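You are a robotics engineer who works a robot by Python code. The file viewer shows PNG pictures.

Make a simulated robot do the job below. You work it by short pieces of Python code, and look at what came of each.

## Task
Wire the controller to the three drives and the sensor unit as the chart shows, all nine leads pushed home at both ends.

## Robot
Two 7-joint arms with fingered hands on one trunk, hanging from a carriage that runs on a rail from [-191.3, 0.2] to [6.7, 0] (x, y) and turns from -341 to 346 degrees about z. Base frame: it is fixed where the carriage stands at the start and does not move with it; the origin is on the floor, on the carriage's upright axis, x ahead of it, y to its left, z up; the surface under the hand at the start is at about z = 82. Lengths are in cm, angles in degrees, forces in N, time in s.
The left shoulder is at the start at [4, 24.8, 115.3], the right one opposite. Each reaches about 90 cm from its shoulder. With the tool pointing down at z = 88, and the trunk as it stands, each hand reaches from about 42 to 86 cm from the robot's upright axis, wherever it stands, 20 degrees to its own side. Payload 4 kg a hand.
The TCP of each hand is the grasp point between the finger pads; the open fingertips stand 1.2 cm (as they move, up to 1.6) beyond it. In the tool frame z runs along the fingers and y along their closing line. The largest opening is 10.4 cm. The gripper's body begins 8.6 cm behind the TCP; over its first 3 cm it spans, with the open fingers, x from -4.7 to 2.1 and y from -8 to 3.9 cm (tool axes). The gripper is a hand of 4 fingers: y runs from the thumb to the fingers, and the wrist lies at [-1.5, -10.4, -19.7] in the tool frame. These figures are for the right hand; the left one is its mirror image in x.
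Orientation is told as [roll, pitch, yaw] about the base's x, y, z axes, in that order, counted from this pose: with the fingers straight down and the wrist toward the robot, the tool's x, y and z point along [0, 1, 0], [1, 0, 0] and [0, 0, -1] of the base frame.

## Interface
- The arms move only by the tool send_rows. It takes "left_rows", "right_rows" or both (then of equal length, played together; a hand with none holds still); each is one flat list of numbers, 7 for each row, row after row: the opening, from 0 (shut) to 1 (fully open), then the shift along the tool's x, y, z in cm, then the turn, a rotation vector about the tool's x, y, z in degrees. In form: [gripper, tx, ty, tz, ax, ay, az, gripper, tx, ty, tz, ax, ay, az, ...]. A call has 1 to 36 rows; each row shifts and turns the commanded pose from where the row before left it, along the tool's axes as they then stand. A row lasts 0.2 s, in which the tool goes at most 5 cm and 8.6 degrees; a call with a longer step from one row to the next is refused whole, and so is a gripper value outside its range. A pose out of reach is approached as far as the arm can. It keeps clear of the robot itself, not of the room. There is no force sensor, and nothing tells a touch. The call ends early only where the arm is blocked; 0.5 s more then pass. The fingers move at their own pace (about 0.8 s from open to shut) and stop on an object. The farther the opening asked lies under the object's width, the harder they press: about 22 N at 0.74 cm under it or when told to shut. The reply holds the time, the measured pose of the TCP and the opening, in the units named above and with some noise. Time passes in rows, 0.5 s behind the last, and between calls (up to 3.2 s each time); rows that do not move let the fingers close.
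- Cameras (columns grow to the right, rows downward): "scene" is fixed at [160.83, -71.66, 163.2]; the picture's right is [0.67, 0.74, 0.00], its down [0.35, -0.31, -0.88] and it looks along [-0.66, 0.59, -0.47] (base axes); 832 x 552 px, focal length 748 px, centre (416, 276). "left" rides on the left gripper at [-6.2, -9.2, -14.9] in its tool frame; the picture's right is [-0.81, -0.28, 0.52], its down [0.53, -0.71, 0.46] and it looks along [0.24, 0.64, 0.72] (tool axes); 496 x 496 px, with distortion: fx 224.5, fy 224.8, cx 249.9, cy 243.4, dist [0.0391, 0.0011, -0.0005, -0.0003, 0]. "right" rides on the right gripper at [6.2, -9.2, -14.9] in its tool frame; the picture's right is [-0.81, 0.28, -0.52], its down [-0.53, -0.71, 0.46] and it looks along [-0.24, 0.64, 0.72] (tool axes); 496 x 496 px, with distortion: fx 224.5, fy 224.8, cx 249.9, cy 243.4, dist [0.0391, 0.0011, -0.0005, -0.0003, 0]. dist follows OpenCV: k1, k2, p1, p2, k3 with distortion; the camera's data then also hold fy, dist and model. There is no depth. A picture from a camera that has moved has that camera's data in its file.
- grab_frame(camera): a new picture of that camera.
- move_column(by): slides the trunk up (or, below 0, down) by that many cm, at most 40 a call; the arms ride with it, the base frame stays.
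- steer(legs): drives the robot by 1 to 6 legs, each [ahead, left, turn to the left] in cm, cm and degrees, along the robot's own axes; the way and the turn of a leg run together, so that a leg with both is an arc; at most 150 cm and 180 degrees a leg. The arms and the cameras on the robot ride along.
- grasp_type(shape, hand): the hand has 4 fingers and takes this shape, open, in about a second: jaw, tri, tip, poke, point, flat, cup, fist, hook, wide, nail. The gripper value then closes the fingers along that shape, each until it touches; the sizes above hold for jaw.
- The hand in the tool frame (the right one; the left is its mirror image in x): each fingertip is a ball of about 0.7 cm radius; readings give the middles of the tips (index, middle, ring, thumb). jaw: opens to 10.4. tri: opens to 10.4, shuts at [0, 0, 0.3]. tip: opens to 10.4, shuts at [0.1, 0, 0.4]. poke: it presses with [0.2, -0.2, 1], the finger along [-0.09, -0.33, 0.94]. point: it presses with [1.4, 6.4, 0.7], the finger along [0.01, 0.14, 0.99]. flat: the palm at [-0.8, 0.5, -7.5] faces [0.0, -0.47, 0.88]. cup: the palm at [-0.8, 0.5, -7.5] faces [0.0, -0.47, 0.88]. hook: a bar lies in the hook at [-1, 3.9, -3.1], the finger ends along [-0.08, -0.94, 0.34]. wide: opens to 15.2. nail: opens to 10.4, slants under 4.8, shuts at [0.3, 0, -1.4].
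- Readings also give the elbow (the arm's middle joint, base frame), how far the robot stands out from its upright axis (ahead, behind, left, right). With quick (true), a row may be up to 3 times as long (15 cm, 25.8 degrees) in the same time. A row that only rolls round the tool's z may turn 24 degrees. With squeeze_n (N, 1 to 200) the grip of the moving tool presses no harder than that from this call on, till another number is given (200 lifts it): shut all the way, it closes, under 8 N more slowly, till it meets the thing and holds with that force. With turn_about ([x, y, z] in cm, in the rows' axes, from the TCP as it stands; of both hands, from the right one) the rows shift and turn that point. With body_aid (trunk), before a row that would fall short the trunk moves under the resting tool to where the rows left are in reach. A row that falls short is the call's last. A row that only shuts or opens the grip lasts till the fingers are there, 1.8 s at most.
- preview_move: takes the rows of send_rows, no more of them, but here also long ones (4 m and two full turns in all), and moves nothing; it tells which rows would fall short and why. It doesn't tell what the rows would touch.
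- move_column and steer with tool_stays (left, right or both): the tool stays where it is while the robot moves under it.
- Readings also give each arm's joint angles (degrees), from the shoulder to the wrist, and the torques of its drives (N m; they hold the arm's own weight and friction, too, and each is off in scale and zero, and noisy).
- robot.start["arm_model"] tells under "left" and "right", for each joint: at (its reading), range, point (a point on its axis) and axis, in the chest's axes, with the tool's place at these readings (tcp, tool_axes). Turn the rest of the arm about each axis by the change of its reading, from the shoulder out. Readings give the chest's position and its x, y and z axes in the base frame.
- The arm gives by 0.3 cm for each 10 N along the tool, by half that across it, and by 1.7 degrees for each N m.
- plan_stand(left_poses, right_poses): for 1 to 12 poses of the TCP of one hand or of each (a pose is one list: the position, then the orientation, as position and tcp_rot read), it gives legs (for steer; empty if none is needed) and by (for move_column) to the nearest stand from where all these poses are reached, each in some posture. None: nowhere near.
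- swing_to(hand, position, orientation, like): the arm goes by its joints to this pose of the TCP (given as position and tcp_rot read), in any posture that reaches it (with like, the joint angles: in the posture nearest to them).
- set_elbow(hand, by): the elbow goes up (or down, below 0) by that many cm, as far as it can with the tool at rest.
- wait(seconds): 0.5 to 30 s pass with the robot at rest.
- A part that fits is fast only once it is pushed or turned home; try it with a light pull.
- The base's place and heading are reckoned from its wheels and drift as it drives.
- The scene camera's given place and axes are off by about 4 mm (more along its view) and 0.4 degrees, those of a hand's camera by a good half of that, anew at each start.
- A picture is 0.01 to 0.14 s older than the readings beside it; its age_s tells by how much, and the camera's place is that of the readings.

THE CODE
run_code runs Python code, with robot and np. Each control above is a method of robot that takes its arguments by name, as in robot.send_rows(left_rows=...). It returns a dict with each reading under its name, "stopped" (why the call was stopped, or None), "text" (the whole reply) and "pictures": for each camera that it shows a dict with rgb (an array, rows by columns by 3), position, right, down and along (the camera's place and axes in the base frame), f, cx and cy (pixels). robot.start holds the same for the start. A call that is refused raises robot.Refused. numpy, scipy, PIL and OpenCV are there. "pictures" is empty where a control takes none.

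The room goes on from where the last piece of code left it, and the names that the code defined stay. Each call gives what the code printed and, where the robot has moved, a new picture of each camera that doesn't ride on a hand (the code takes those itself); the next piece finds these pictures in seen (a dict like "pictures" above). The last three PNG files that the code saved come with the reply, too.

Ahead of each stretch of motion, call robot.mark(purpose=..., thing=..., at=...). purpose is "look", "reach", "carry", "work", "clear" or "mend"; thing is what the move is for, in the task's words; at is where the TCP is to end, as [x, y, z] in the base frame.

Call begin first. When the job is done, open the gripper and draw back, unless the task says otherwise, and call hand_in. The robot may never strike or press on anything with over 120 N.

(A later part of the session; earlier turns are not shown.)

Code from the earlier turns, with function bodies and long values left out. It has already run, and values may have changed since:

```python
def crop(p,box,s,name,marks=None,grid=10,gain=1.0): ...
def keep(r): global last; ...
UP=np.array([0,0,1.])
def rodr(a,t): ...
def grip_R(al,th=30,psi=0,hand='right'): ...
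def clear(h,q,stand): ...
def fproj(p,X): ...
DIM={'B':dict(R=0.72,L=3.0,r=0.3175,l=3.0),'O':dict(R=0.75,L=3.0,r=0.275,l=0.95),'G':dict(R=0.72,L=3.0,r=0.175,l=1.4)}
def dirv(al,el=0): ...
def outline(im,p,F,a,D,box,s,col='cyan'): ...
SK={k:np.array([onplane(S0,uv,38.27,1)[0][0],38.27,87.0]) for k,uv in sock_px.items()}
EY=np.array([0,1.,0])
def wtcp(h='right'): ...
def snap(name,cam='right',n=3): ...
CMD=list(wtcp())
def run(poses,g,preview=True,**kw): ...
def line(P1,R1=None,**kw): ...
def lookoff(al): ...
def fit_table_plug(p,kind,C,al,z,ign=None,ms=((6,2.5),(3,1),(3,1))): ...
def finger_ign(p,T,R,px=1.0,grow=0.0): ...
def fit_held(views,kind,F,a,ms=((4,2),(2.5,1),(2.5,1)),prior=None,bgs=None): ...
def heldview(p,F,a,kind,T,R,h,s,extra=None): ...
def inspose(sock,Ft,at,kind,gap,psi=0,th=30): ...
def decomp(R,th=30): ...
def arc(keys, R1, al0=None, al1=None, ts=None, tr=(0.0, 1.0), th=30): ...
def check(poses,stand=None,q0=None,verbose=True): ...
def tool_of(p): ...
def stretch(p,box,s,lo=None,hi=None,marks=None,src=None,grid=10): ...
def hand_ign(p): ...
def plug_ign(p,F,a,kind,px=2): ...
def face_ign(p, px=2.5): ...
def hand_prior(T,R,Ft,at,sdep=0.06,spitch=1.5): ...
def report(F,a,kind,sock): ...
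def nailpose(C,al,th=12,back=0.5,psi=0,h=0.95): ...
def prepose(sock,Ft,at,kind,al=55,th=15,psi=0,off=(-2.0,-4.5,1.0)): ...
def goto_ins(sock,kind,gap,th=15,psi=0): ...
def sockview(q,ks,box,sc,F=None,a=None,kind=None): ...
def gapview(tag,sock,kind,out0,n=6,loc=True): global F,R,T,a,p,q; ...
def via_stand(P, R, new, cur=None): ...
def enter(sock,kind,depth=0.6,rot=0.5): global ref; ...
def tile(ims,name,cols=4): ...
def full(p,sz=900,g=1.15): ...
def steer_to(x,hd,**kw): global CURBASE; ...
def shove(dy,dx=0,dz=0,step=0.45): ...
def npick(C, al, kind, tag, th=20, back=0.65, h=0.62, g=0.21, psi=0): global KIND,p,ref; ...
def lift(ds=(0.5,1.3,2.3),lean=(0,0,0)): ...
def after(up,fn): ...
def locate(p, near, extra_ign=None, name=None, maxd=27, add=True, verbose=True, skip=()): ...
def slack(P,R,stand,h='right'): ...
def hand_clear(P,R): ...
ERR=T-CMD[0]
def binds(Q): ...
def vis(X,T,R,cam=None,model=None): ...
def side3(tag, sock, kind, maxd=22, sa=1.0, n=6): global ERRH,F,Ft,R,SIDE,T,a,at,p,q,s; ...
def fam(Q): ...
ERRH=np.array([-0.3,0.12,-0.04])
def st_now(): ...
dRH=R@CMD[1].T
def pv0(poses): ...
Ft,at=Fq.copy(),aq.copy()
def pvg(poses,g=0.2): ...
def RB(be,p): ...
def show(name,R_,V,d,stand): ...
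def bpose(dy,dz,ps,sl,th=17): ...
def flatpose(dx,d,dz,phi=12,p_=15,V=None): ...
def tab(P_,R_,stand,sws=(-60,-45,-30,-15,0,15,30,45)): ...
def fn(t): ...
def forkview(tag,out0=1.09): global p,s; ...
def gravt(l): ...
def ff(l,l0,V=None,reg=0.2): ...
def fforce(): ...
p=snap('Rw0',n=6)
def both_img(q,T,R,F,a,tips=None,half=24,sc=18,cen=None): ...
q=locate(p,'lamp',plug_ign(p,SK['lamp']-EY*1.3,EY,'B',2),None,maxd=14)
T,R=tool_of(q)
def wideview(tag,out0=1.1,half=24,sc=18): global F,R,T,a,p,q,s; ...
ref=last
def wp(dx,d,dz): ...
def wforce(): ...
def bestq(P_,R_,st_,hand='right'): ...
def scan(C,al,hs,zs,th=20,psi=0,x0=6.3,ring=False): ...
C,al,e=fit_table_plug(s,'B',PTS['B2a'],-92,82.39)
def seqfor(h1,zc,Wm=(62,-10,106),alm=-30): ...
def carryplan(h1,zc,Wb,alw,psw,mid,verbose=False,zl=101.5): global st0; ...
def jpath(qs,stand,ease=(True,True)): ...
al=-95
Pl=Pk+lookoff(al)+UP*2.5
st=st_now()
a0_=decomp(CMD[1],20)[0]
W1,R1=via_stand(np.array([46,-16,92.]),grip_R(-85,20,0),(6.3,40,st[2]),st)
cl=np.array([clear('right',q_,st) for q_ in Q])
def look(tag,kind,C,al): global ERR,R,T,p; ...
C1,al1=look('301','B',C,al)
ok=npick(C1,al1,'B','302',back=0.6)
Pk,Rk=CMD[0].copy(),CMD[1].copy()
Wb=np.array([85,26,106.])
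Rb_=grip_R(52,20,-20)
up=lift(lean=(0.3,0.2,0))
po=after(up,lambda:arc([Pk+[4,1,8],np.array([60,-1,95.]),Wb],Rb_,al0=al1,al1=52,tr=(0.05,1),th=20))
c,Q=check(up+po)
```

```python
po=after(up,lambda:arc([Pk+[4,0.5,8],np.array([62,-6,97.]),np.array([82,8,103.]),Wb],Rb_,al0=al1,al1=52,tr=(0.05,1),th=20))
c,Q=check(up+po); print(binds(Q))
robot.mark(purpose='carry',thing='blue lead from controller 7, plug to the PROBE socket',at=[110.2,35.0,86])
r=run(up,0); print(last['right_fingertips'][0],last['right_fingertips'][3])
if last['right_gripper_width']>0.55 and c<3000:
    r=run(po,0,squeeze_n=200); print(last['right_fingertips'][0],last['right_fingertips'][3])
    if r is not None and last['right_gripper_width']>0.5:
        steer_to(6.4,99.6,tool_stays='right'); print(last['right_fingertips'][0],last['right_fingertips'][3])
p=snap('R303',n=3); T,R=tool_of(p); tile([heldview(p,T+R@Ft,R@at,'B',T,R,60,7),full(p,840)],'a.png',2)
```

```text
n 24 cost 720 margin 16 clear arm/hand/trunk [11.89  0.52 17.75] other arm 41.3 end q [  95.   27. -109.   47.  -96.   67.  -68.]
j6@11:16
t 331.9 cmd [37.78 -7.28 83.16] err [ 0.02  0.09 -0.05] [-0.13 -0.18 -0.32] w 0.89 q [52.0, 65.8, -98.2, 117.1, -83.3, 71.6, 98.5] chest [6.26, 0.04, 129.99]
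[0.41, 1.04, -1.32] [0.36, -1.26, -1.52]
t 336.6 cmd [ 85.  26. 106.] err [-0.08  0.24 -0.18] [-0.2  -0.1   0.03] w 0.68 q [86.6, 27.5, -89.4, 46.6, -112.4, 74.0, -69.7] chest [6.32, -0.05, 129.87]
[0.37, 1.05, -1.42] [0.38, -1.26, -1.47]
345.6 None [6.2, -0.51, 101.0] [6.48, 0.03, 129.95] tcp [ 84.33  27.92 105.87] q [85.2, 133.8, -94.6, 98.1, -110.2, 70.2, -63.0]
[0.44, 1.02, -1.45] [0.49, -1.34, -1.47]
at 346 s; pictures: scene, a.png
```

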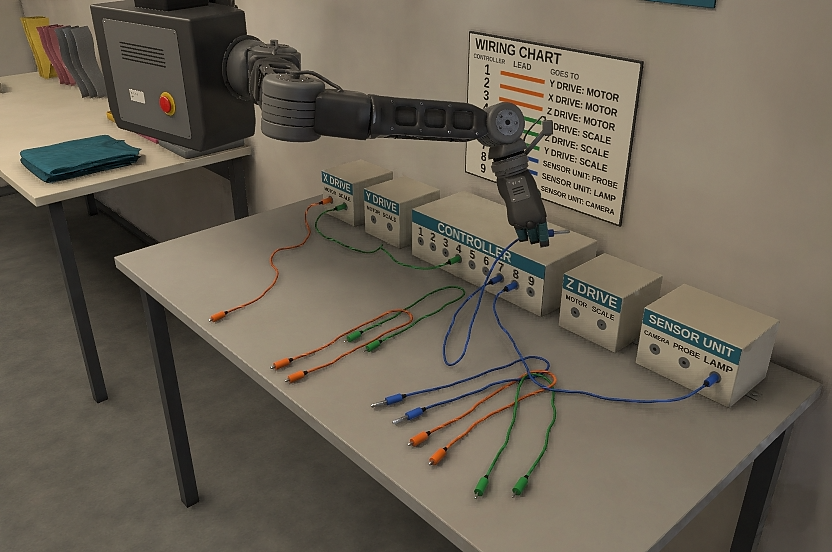

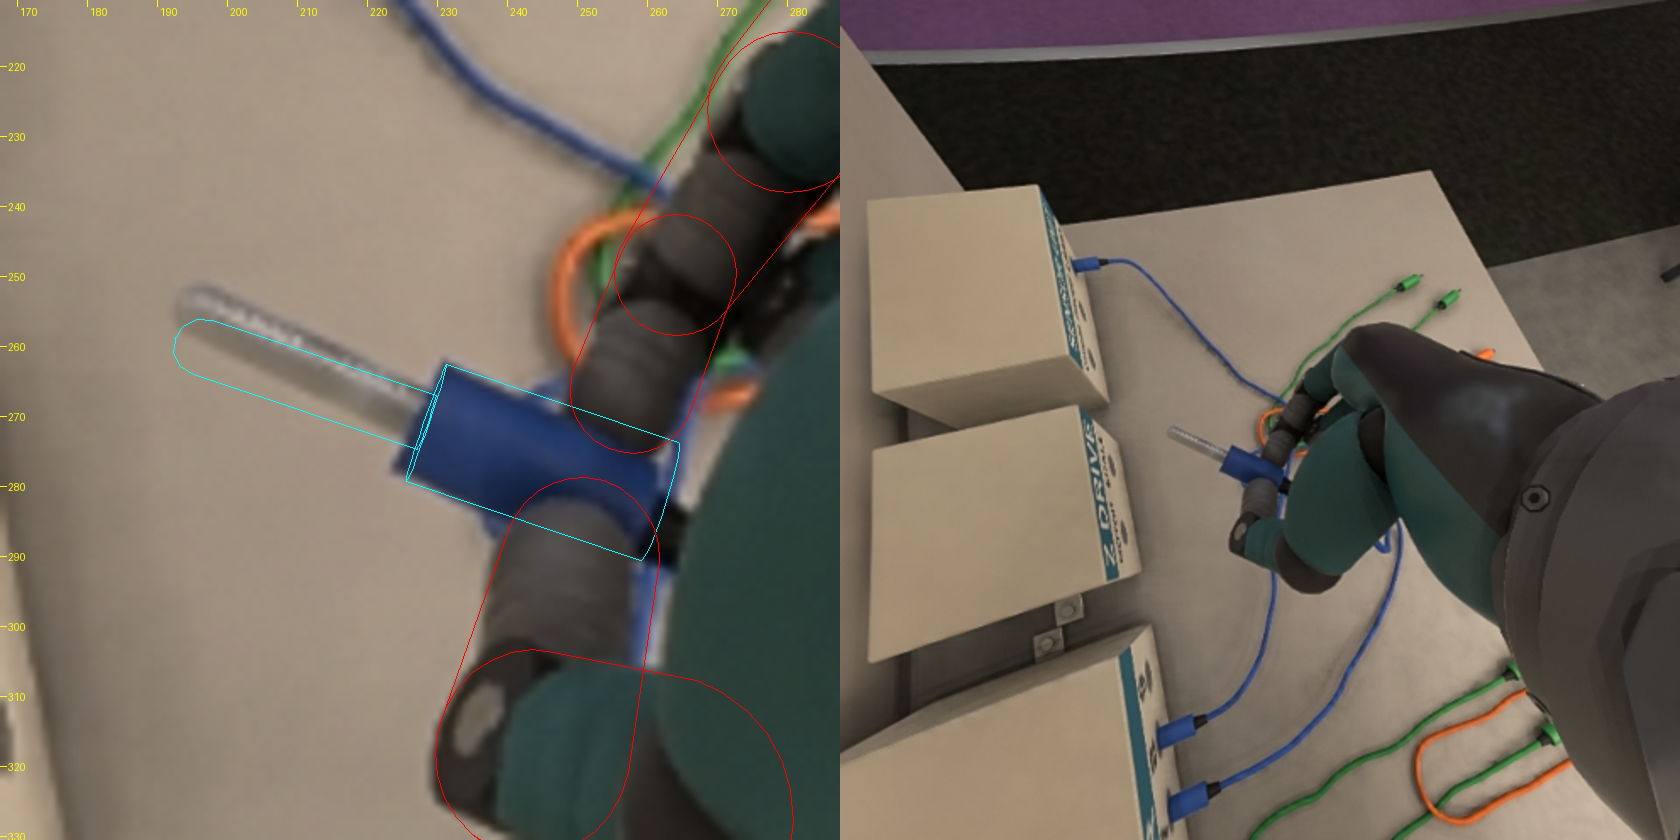

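```python
st=st_now(); print(st); s=snap('S303','scene',4)
fi=finger_ign(p,T,R,1.0,-0.05); F,a,e=fit_held([(p,fi)],'B',T+R@Ft,R@at,ms=((5,2),(3,1),(3,1)),prior=hand_prior(T,R,Ft,at,0.015,0.4)); Ft,at=R.T@(F-T),R.T@a; print(Ft,at,e)
q2=locate(p,'9',plug_ign(p,T+R@Ft,R@at,'B',2),None,maxd=45); print(tool_of(q2)[0]-T)
zl=101.5; st3=(st[0],st[1],zl)
for al_ in (50,60,70):
    for ps in (15,24):
        Pp,Rp=prepose('probe',Ft,at,'B',al=al_,th=20,psi=ps,off=(-2.5,-3.2,1.0)); b=bestq(Pp,Rp,st3)
        print(al_,ps,Pp.round(1),'slack %.1f'%slack(Pp,Rp,st3),'vis %.1f %.1f'%(vis(Pp+Rp@Ft,Pp,Rp),vis(Pp+Rp@(Ft-at),Pp,Rp)),'hand',hand_clear(Pp,Rp).min().round(1),None if b is None else (b[2].round(),np.round(clear('right',b[2],st3),1)))
```

```text
(6.48, np.float64(100.8537154255934), 129.95)
[ 2.19 -0.04 -0.47] [0.92 0.13 0.36] 5.003974402745367
located on ['7*', '8*', '9', 'Zm', 'Zs', 'cam', 'probe', 'lamp*'] dropped [] shift [ 0.04  0.02 -0.05 -0.01  0.01 -0.01] sd [0.04 0.03 0.05] res [0.45 0.29 0.07 0.04 0.12 0.09 0.21 0.31]
[ 0.04  0.02 -0.05]
50 15 [105.   31.6  86.6] slack 4.9 vis -0.2 -0.5 hand 3.5 (array([  55.,  108.,  -76.,   54., -125.,   60.,  -76.]), array([ 3.5,  3.5, 25.1]))
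50 24 [105.2  31.5  86.7] slack 5.7 vis -0.1 -0.6 hand 1.0 (array([  31.,  110.,  -69.,   58., -124.,   57.,  -65.]), array([ 1. ,  1.3, 24.9]))
60 15 [105.8  31.2  86.6] slack 5.3 vis -0.8 -0.3 hand 3.7 (array([  65.,  111.,  -83.,   56., -125.,   52.,  -86.]), array([ 6. ,  3.8, 24.7]))
60 24 [105.9  31.1  86.7] slack 6.6 vis -0.6 -0.6 hand 1.4 (array([  44.,  113.,  -79.,   61., -129.,   48.,  -70.]), array([ 4. ,  1.4, 24.5]))
70 15 [106.6  30.9  86.6] slack 5.0 vis -0.1 -0.6 hand 4.8 (array([  88.,  113.,  -90.,   55., -129.,   48., -104.]), array([ 8.6,  4.8, 24.5]))
70 24 [106.7  30.9  86.7] slack 6.5 vis -0.3 -0.5 hand 2.7 (array([  58.,  115.,  -87.,   61., -132.,   38.,  -80.]), array([ 7.1,  2.7, 24.2]))
at 346 s; pictures: none, as the robot has not moved
```

```python
Fq,aq=side3('304','Zm','B',maxd=35)
```

```text
located on ['7*', '8*', '9', 'Zm', 'Zs', 'cam', 'probe', 'lamp*'] dropped [] shift [ 0.05  0.03 -0.06 -0.01  0.02 -0.01] sd [0.03 0.03 0.04] res [0.42 0.28 0.13 0.05 0.11 0.07 0.25 0.3 ]
was [ 2.19 -0.04 -0.47] [0.92 0.13 0.36] hand only [ 2.19 -0.03 -0.47] [0.92 0.13 0.36]
both [ 2.21 -0.08 -0.54] [0.92 0.13 0.37] [46.89 -3.82] 5.0 T-CMD [0.03 0.14 0.05]
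at 346 s; pictures: a.png
```

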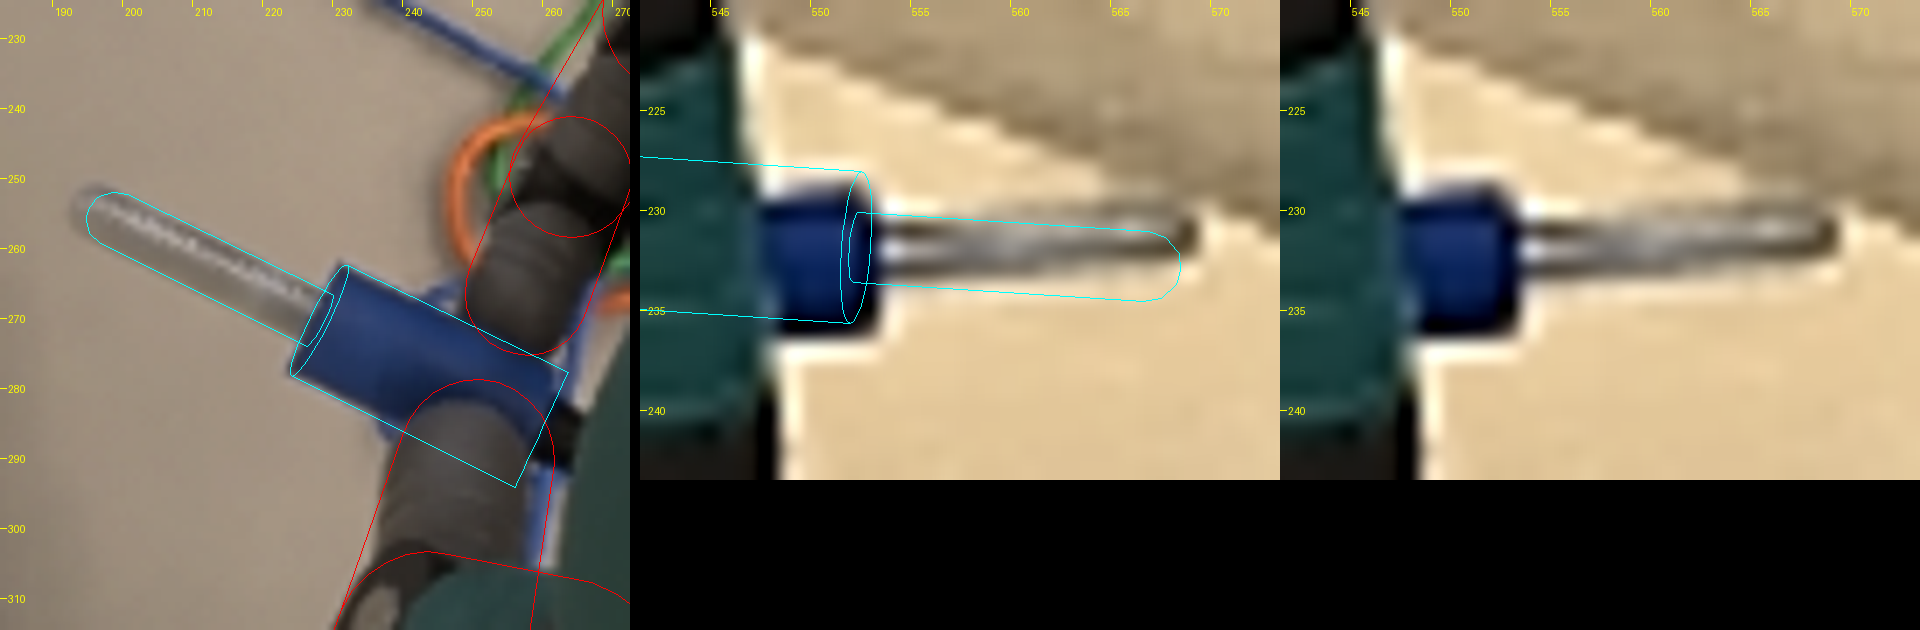

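```python
def pitched(Ft_,at_,deg):
    pin=Ft_-at_*((Ft_[0]-0.3)/at_[0]); Rr=rodr(np.array([0,1.,0]),np.radians(deg)); return pin+Rr@(Ft_-pin),Rr@at_   # deg>0: nose toward -z (up)
def multifit(kind,Ft0,at0,degs=(-4,0,4,8,12),use_scene=True):
    fi=finger_ign(q,T,R,1.0,-0.05); gi=face_ign(q,1.5); ig=lambda G: fi(G)|gi(G); si=finger_ign(s,T,R,1.0,0.05); out=[]
    for d_ in degs:
        F0,a0=pitched(Ft0,at0,d_)
        F1,a1,e1=fit_held([(q,ig)],kind,T+R@F0,R@a0,ms=((3,1),(3,1)),prior=hand_prior(T,R,F0,a0,0.06,0.3)); Fq,aq=R.T@(F1-T),R.T@a1
        u=fproj(s,[F1,F1+a1*DIM[kind]['l']]); print(d_,Fq.round(2),aq.round(3),'rms %.3f'%e1,'scene',u.round(1).tolist(),'ang %.1f'%np.degrees(np.arctan2(*(u[1]-u[0])[::-1]))); out.append((Fq,aq))
    return out
o=multifit('B',Ft,at)
def pinangle(s,F,a,kind,t0=0.25,t1=None):
    from scipy.ndimage import map_coordinates
    l=DIM[kind]['l']; u=fproj(s,[F+a*t0,F+a*(t1 or l-0.45)]); c=u.mean(0); L=np.linalg.norm(u[1]-u[0]); a0=np.arctan2(*(u[1]-u[0])[::-1]); Y=s['flt'].mean(2); best=[]
    for da in np.radians(np.arange(-14,14.1,0.5)):
        d=np.array([np.cos(a0+da),np.sin(a0+da)]); n=np.array([-d[1],d[0]]); G=c+np.linspace(-L/2,L/2,25)[:,None,None]*d+np.linspace(-3,3,19)[None,:,None]*n
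        I=map_coordinates(Y,[G[...,1],G[...,0]],order=3); best.append(I.var(0).mean())
    i=int(np.argmin(best)); return np.degrees(a0)+np.arange(-14,14.1,0.5)[i]
print(pinangle(s,F,a,'B'))
```

```text
-4 [ 2.11  0.04 -0.36] [0.89 0.16 0.42] rms 5.156 scene [[552.1, 233.1], [568.1, 235.4]] ang 8.0
0 [ 2.18 -0.02 -0.46] [0.92 0.13 0.36] rms 5.015 scene [[552.3, 232.5], [568.5, 233.5]] ang 3.7
4 [ 2.26 -0.1  -0.57] [0.95 0.08 0.3 ] rms 5.083 scene [[552.5, 231.6], [568.8, 231.4]] ang -0.9
8 [ 2.31 -0.15 -0.63] [0.97 0.05 0.24] rms 5.090 scene [[552.7, 231.1], [569.0, 229.7]] ang -4.9
12 [ 2.36 -0.13 -0.6 ] [0.98 0.01 0.19] rms 5.220 scene [[553.0, 231.2], [569.3, 228.9]] ang -8.3
-5.7054356275390905
at 346 s; pictures: none, as the robot has not moved
```

```python
Ft=np.array([2.27,-0.1,-0.56]); at=np.array([0.968,0.055,0.245]); at/=np.linalg.norm(at)
Pp,Rp=prepose('probe',Ft,at,'B',al=68,th=20,psi=20,off=(-2.0,-2.8,1.2)); print(Pp,decomp(Rp,20),hand_clear(Pp,Rp).round(1))
for ps in (22,26,30):
    Pi,Ri=inspose('probe',Ft,at,'B',-2.95,ps,20); print(ps,'slack',slack(Pi+[0.25,0.9,0.2],Ri,st3).round(2),'theta %.1f'%np.degrees(np.arcsin(Ri[1,2])),'lens',(Pi+Ri@np.array([6.2,-9.2,-14.9])).round(1),hand_clear(Pi,Ri).round(1))
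W2=Pp+UP*(st[2]-zl); po=line(W2,Rp); c,Q=check(po)
```

```text
[106.82  31.2   86.96] (np.float64(68.9913467837625), array([-0.32, -0.11, -0.14])) [ 7.3  6.2  7.8 11.1  7.   7.5  5.4  5.2  6.2  4.9  2.5  4.3  4.8]
22 slack -0.45 theta 14.2 lens [96.2 38.6 97.1] [4.5 4.5 2.6 5.6 1.3 1.2 1.9 1.8 2.2 2.8 0.8 3.1 4.5]
26 slack 0.31 theta 14.2 lens [95.5 38.6 96.1] [ 4.5  4.5  2.6  5.6  1.3  1.2  1.9  1.8  2.2  2.8 -0.3  2.4  4. ]
30 slack 0.97 theta 14.2 lens [94.9 38.6 95.1] [ 4.5  4.5  2.6  5.6  1.3  1.2  1.9  1.8  2.2  2.8 -1.4  1.8  3.6]
n 7 cost 221 margin 15 clear arm/hand/trunk [24.64 17.3  20.79] other arm 42.6 end q [  69.  108.  -83.   52. -131.   54.  -92.]
at 346 s; pictures: none, as the robot has not moved
```

```python
r=run(po,0); q_=np.array(last['right_joint angles']); cs=np.array([clear('right',q_,(st[0],st[1],z_)) for z_ in (125,118,112,106,zl)]); print(cs.round(1).tolist(),clear('left',np.array(last['left_joint angles']),st3))
if r is not None and cs[:,:2].min()>2:
    r=keep(robot.move_column(by=float(zl-last['chest position'][2]))); CMD[:]=wtcp(); print(r['time'],r['stopped'],r['chest position'],r['right_joint angles'],r['right_fingertips'][0],r['right_fingertips'][3])
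    Fq,aq=side3('305','probe','B',maxd=25)
```

```text
t 347.7 cmd [106.82  31.2  115.41] err [ 0.   -0.12 -0.01] [-0.37  0.56 -0.15] w 0.7 q [70.5, 107.1, -82.6, 50.6, -132.1, 54.8, -94.6] chest [6.31, -0.07, 129.75]
[[24.5, 17.9, 25.2], [19.2, 11.7, 25.2], [13.6, 7.4, 25.2], [8.3, 5.5, 25.2], [4.9, 2.8, 25.2]] (np.float64(14.42752369296685), np.float64(21.604548027647994), np.float64(13.22238856492526))
352.1 None [6.32, 0.0, 101.98] [72.5, 107.2, -84.2, 51.2, -133.0, 54.8, -93.9] [0.4, 1.01, -1.43] [0.4, -1.23, -1.51]
located on ['lamp*'] dropped [] shift [-0.12  0.3  -0.06 -0.    0.01  0.07] sd [0.15 0.05 0.08] res [0.12]
was [ 2.27 -0.1  -0.56] [0.97 0.05 0.24] hand only [ 2.23  0.09 -0.42] [0.97 0.09 0.24]
both [ 2.35 -0.03 -0.59] [0.97 0.07 0.22] [67.8   1.64] 5.1 T-CMD [-0.03  0.32 -0.15]
at 352 s; pictures: scene, a.png
```

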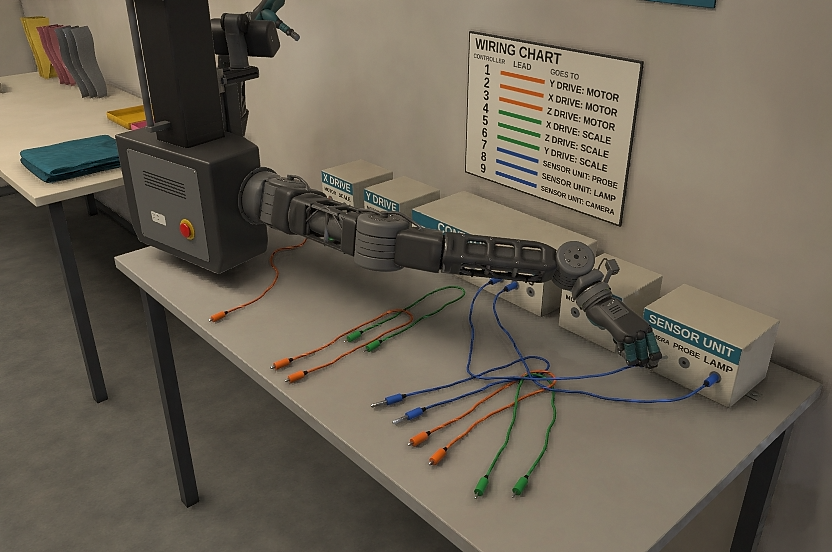

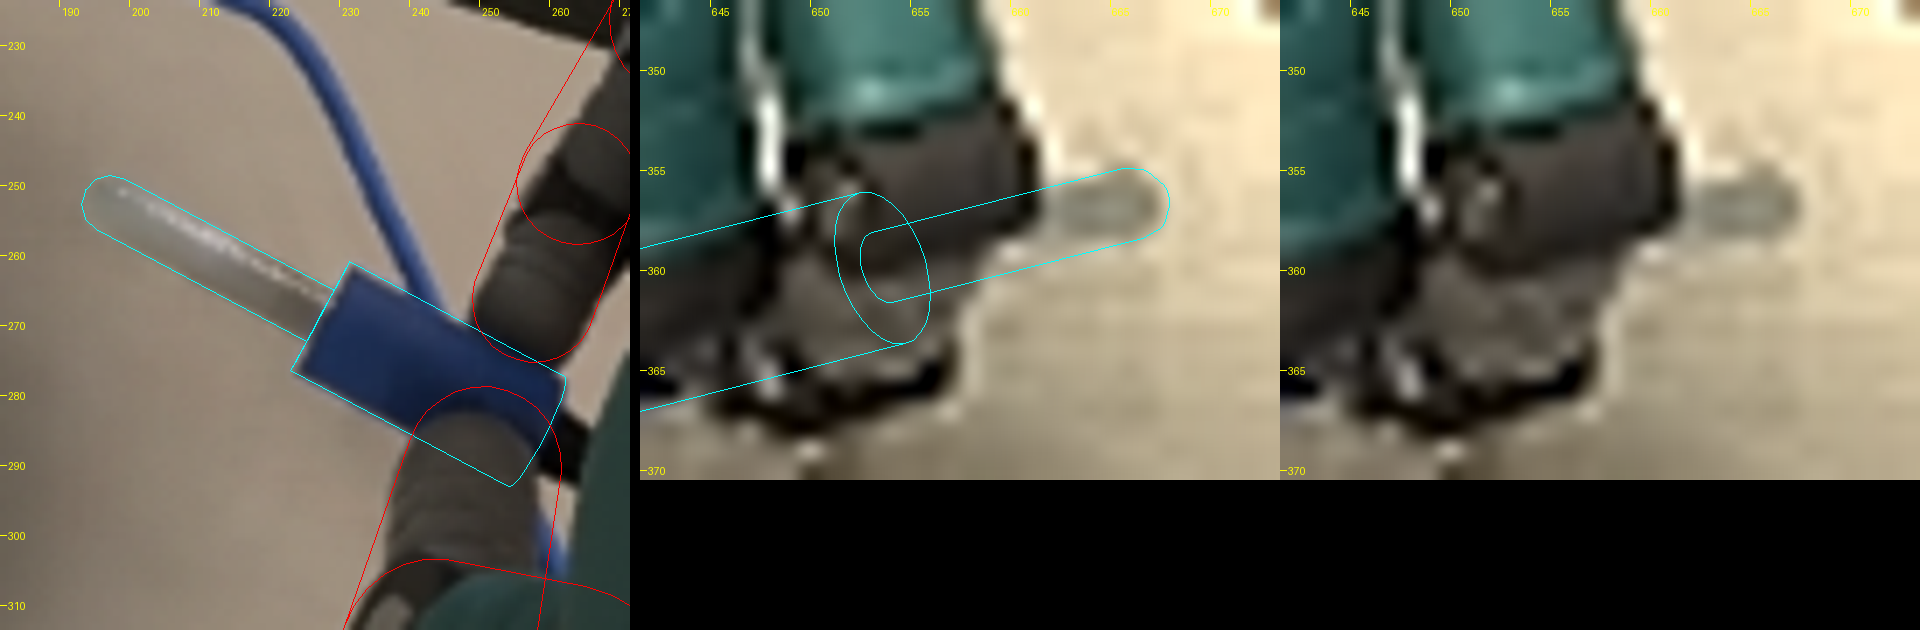

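```python
Ft,at=Fq,aq; print(p['position'])
c=np.round(fproj(q,SK['lamp']-EY*1.0)[0]); box=(c[0]-25,c[1]-22,c[0]+30,c[1]+22)
tile([stretch(q,box,17),sockview(q,['lamp'],box,17,SK['lamp'],EY,'B'),full(q,900),sockview(q,['cam','probe','lamp'],(100,150,260,310),5)],'a.png',2)
```

```text
[94.24 38.23 99.26]
at 352 s; pictures: a.png
```

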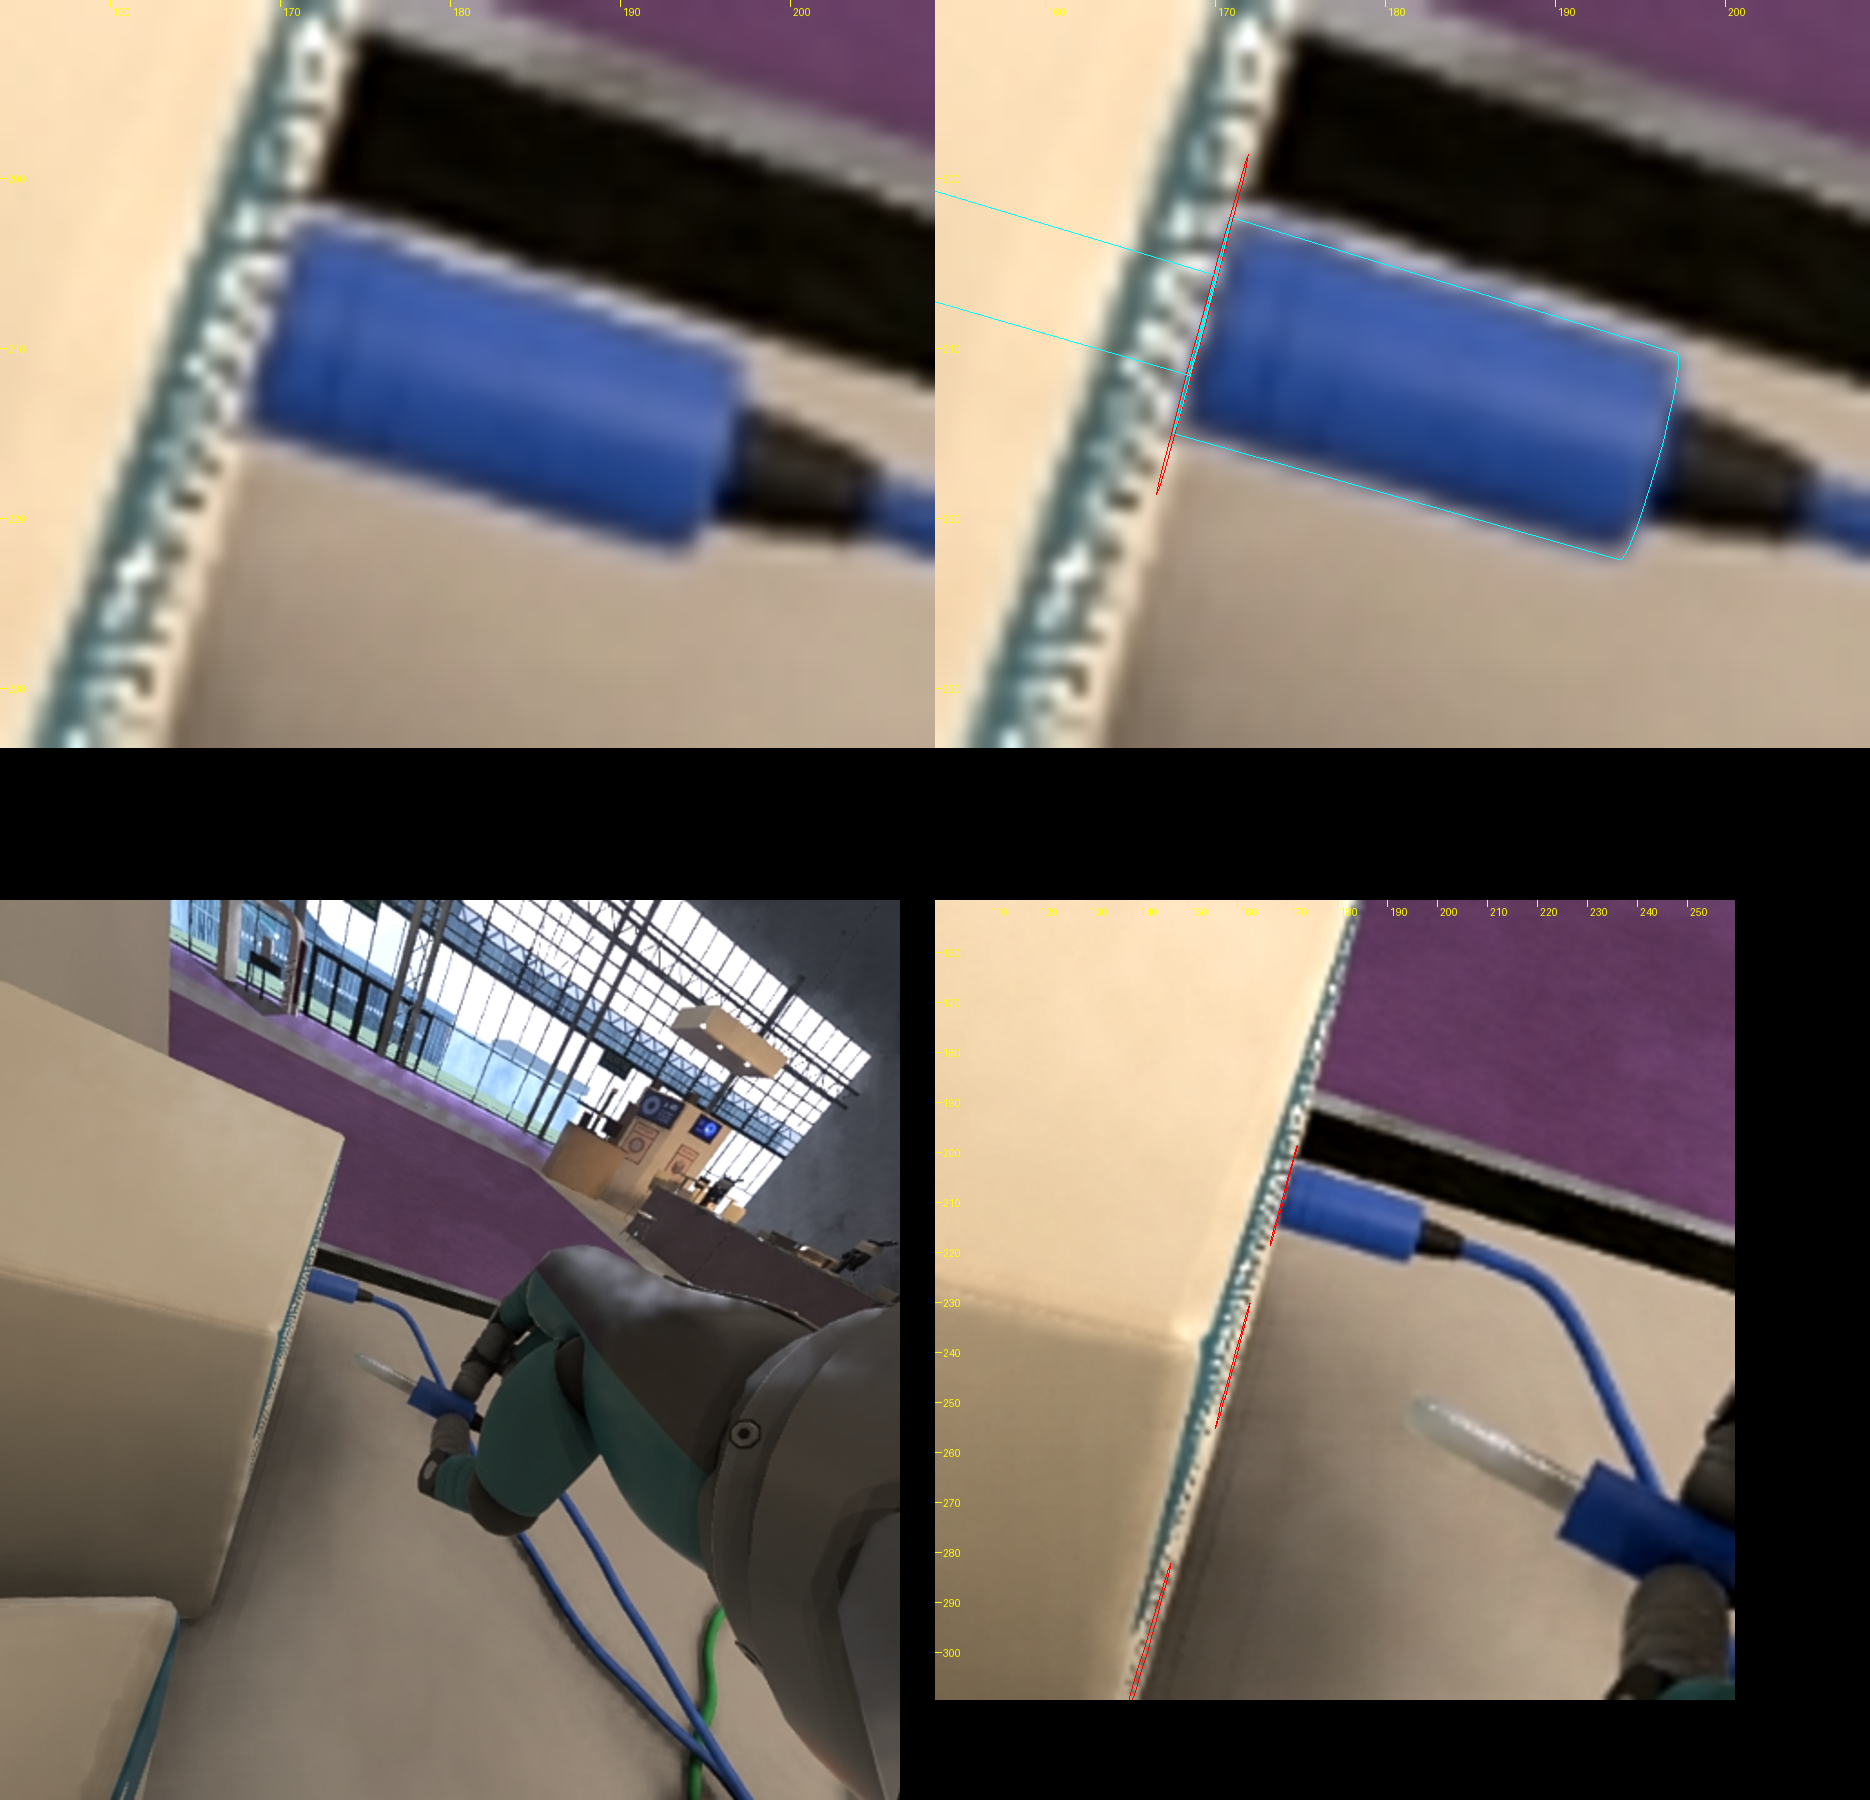

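```python
SIDE=None
Pi,Ri=goto_ins('probe','B',0.9,th=20,psi=25); print(Pi)
po=arc([(CMD[0]+Pi)/2+[0.1,-0.5,0.2],Pi],Ri,al0=68,al1=90,th=20); c,Q=check(po)
print([round(float(SK['probe'][1]-(P_+R_@(Ft+at*2.95))[1]),1) for P_,R_ in po])
r=run(po,0); print(last['right_fingertips'][0],last['right_fingertips'][3])
def align2(tag,sock,kind,maxd=20,use_scene=True,n=6):
    # at the socket: hand view, then (if it shows) the scene view of the pin
    global p,q,s,T,R,F,a,Ft,at,ERRH,dRH
    p=snap('R'+tag,n=n); s=snap('S'+tag,'scene',12); T,R=tool_of(p)
    q=locate(p,sock,plug_ign(p,T+R@Ft,R@at,kind,2),None,maxd=maxd); T,R=tool_of(q); ERRH=T-CMD[0]; dRH=R@CMD[1].T
    fi=finger_ign(q,T,R,1.0,-0.05); gi=face_ign(q,1.5); ig=lambda G: fi(G)|gi(G)
    F,a,e=fit_held([(q,ig)],kind,T+R@Ft,R@at,ms=((4,2),(3,1),(3,1)),prior=hand_prior(T,R,Ft,at,0.02,0.3)); print('was',Ft,at); Ft,at=R.T@(F-T),R.T@a; print('now',Ft,at,'%.1f'%e,'T-CMD',ERRH); d=report(F,a,kind,sock)
    c=np.round(fproj(q,F+a*DIM[kind]['l']/2)[0]); box=(c[0]-45,c[1]-35,c[0]+45,c[1]+35); near=[k for k in SK if abs(SK[k][0]-SK[sock][0])<8]
    c2=np.round(fproj(s,SK[sock]-EY*1.2)[0]); b2=(c2[0]-16,c2[1]-12,c2[0]+15,c2[1]+12)
    tile([sockview(q,near,box,7,F,a,kind),sockview(s,[sock],b2,20,F,a,kind),stretch(s,b2,20,grid=5)],'a.png',3); return d
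align2('306','probe','B')
```

```text
[110.81  32.53  85.96]
n 5 cost 161 margin 32 clear arm/hand/trunk [ 5.53  2.4  25.14] other arm 42.6 end q [  83.  104.  -96.   35. -115.   27. -127.]
[2.8, 2.5, 2.1, 1.5, 1.2]
t 353.4 cmd [110.81  32.53  85.96] err [-0.13 -0.12  0.02] [-0.13 -0.42 -0.22] w 0.75 q [75.4, 103.9, -94.0, 36.8, -113.1, 26.1, -123.6] chest [6.31, -0.02, 101.97]
[0.26, 1.02, -1.41] [0.4, -1.23, -1.51]
located on ['cam', 'probe', 'lamp*'] dropped [] shift [-0.47  0.2   0.06  0.   -0.02  0.16] sd [0.04 0.01 0.03] res [0.07 0.05 0.47]
was [ 2.35 -0.03 -0.59] [0.97 0.07 0.22]
now [ 2.32 -0.03 -0.52] [0.97 0.05 0.22] 4.1 T-CMD [-0.48  0.22  0.  ]
tip-socket [-0.47 -1.01  0.06] yaw 0.9 pitch -0.5
at 354 s; pictures: scene, a.png
```

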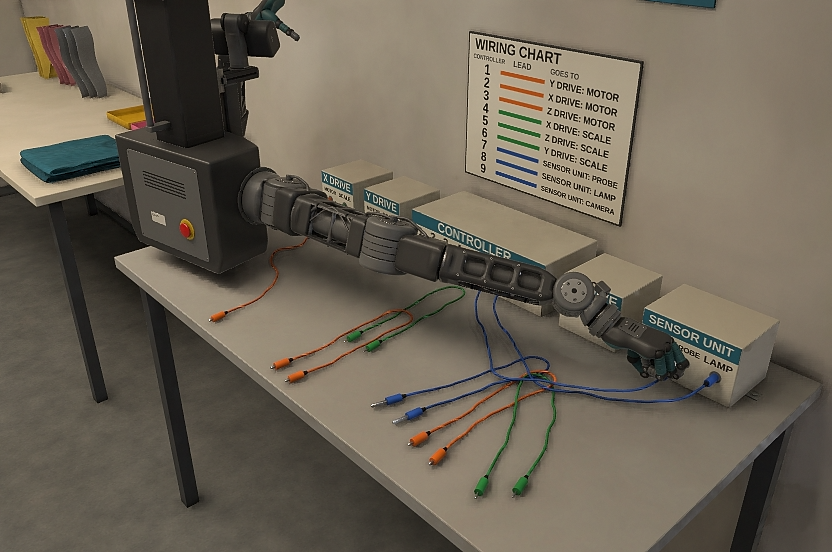

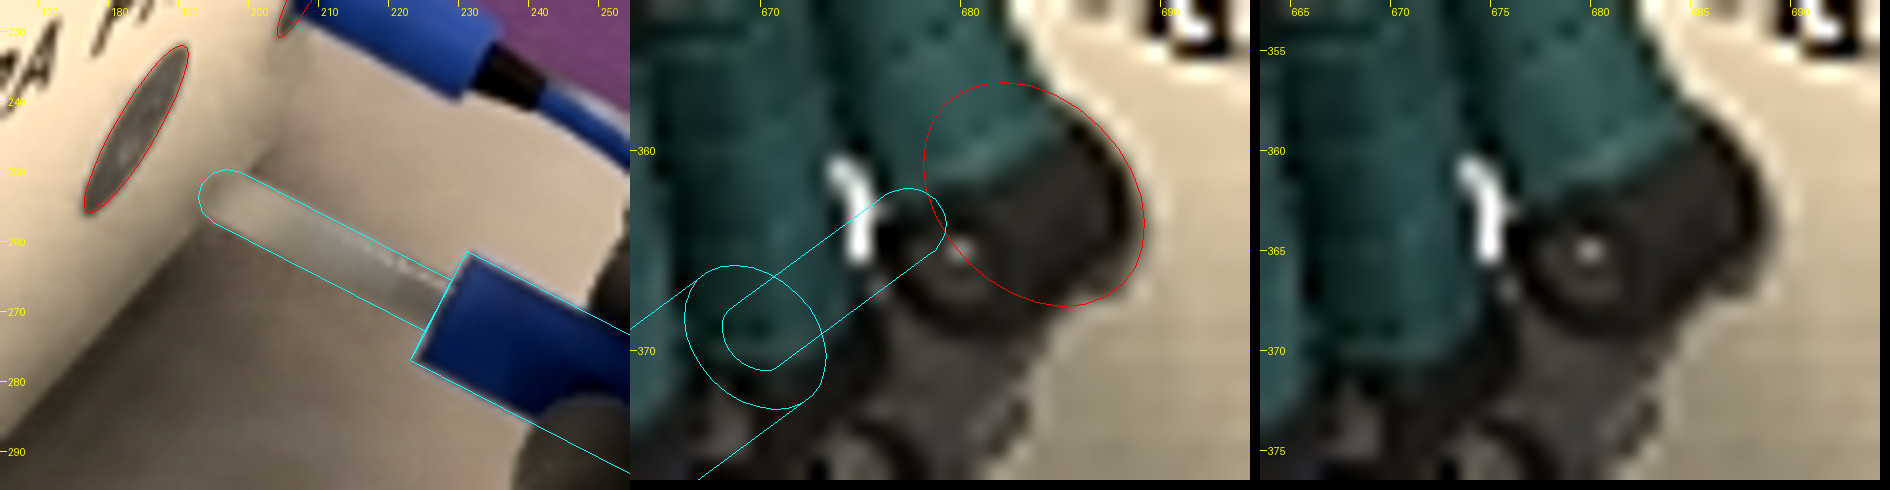

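```python
def deeper(d):
    global F,Ft
    v=F+a*1.0-q['position']; v/=np.linalg.norm(v); F=F+v*d; Ft=R.T@(F-T); print('Ft',Ft)
deeper(0.22); report(F,a,'B','probe')
robot.mark(purpose='work',thing='blue lead from controller 7, push the plug into the PROBE socket',at=[111.1,36.6,86.0])
f=enter('probe','B',depth=0.6,rot=0.5)
if f[1]>-4.5: f=shove(0.6,0,0,step=0.3)
x=gapview('307','probe','B',1.8)
```

```text
Ft [ 2.28  0.08 -0.34]
tip-socket [-0.29 -1.   -0.07] yaw 0.9 pitch -0.5
t 355.1 cmd [111.06  34.13  86.01] err [ 0.02  0.11 -0.14] [-0.03 -0.39  0.1 ] w 0.74 q [75.9, 99.4, -94.0, 30.4, -109.8, 25.9, -127.2] chest [6.3, 0.01, 101.97]
F [-0.85 -0.46  0.53] [[0.26, 1.02, -1.41], [-0.89, -0.15, -5.89], [-2.55, -0.43, -6.58], [0.4, -1.23, -1.51]]
t 355.9 cmd [111.06  34.73  86.01] err [ 0.1  -0.21 -0.07] [ 0.06 -0.39  0.04] w 0.79 q [75.8, 98.1, -93.7, 28.8, -109.4, 26.0, -127.9] chest [6.5, -0.18, 101.93]
   F [-6.09 -5.11  4.55] tips [0.43, 0.96, -1.33] [0.25, -1.27, -1.46]
located on ['cam', 'probe', 'lamp*'] dropped [] shift [-0.24  0.17  0.01  0.   -0.01  0.06] sd [0.04 0.01 0.03] res [0.03 0.03 0.3 ]
camera before the face 1.88 T-CMD [-0.32  0.05 -0.07] out, yaw, pitch [ 2.    2.14 -0.18]
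at 356 s; pictures: scene, a.png
```

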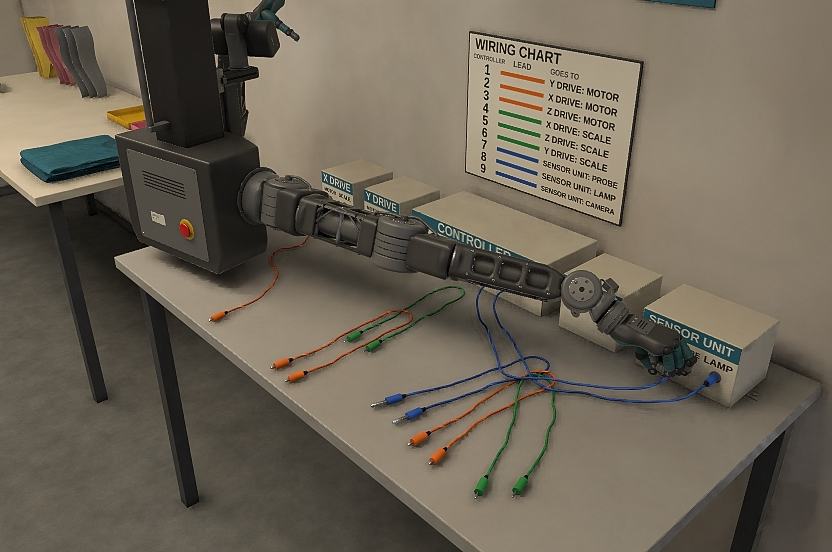

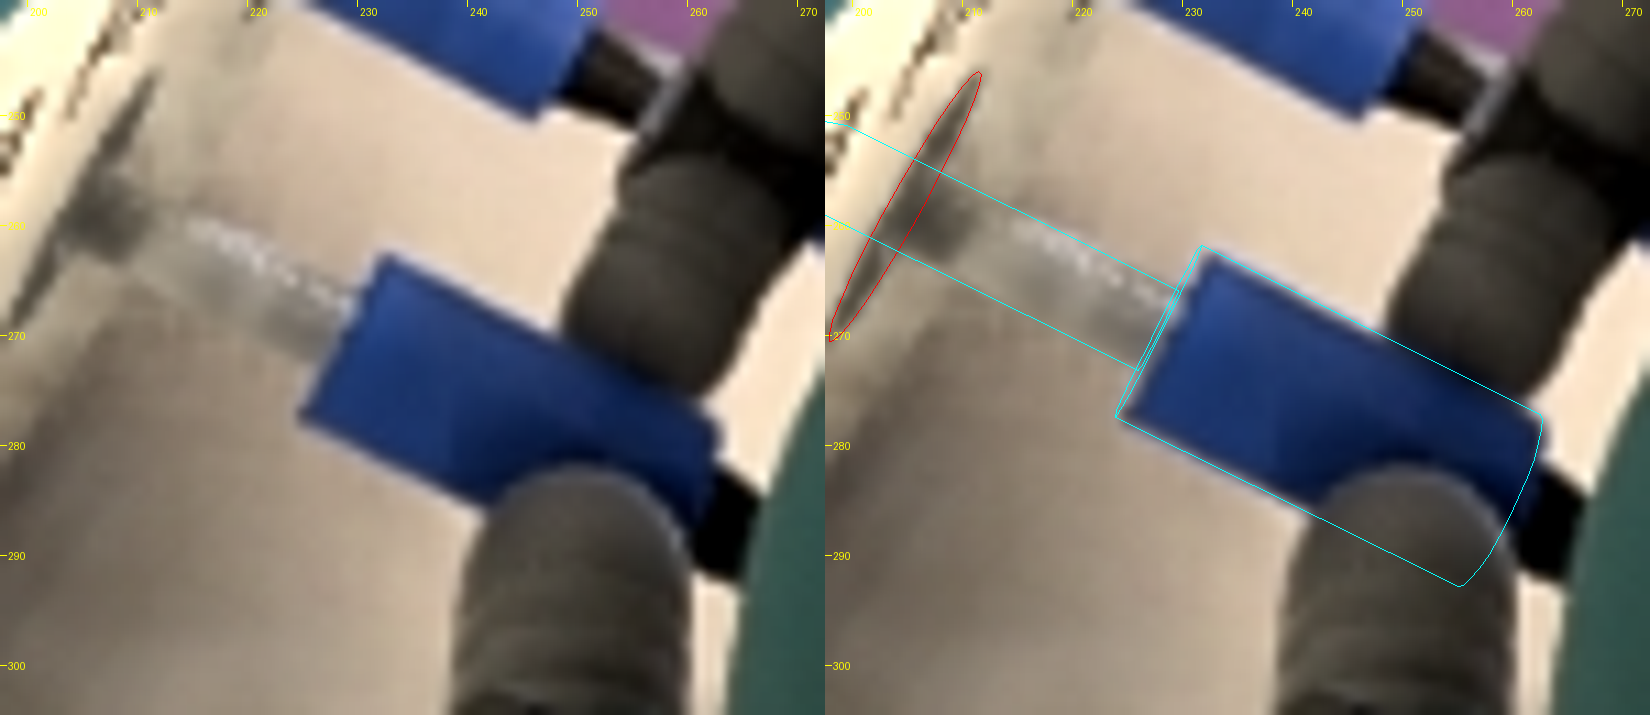

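```python
def shove_rot(dy,dx,dz,dth,step=0.4,pin=np.array([0.38,-0.1,-1.25])):
    P0,R0_=CMD[0].copy(),CMD[1].copy(); n=max(1,int(np.ceil(abs(dy)/step-1e-6))); c=P0+R0_@pin; po=[]
    for i in range(n):
        t=(i+1)/n; R_=R0_@rodr(np.array([0,1.,0]),np.radians(dth*t)); po.append((c+np.array([dx,dy,dz])*t-R_@pin,R_))
    print('theta to %.1f'%np.degrees(np.arcsin(po[-1][1][1,2])),'slack %.2f'%slack(*po[-1],st_now()))
    run(po,0); f=ff(last,ref,pin)[0]; print('   F',f.round(1),'tips',last['right_fingertips'][0],last['right_fingertips'][3]); return f
print(ff(last,ref,np.array([0.38,-0.1,-1.25]))[0], np.degrees(np.arcsin((CMD[1]@rodr(np.array([0,1.,0]),np.radians(6)))[1,2])))
f=shove_rot(1.6,-0.35,0.05,6.0)
x=gapview('308','probe','B',0.9)
```

```text
[-0.38 -3.42  0.72] 18.43689778520642
theta to 18.4 slack 0.94
t 357.3 cmd [110.7   36.47  86.05] err [ 0.25 -0.84 -0.05] [-0.12 -0.4  -0.54] w 0.76 q [77.4, 98.6, -96.3, 29.1, -102.4, 21.9, -130.0] chest [6.31, -0.19, 101.81]
   F [ 2.1 -8.8 -2.9] tips [0.29, 0.95, -1.39] [0.29, -1.24, -1.6]
located on ['cam', 'probe'] dropped [] shift [-0.4   0.07  0.2   0.   -0.03  0.09] sd [0.04 0.01 0.03] res [0.1  0.06]
camera before the face 2.31 T-CMD [-0.2  -0.61  0.06] out, yaw, pitch [ 1.14  3.38 -1.67]
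at 357 s; pictures: scene, a.png
```

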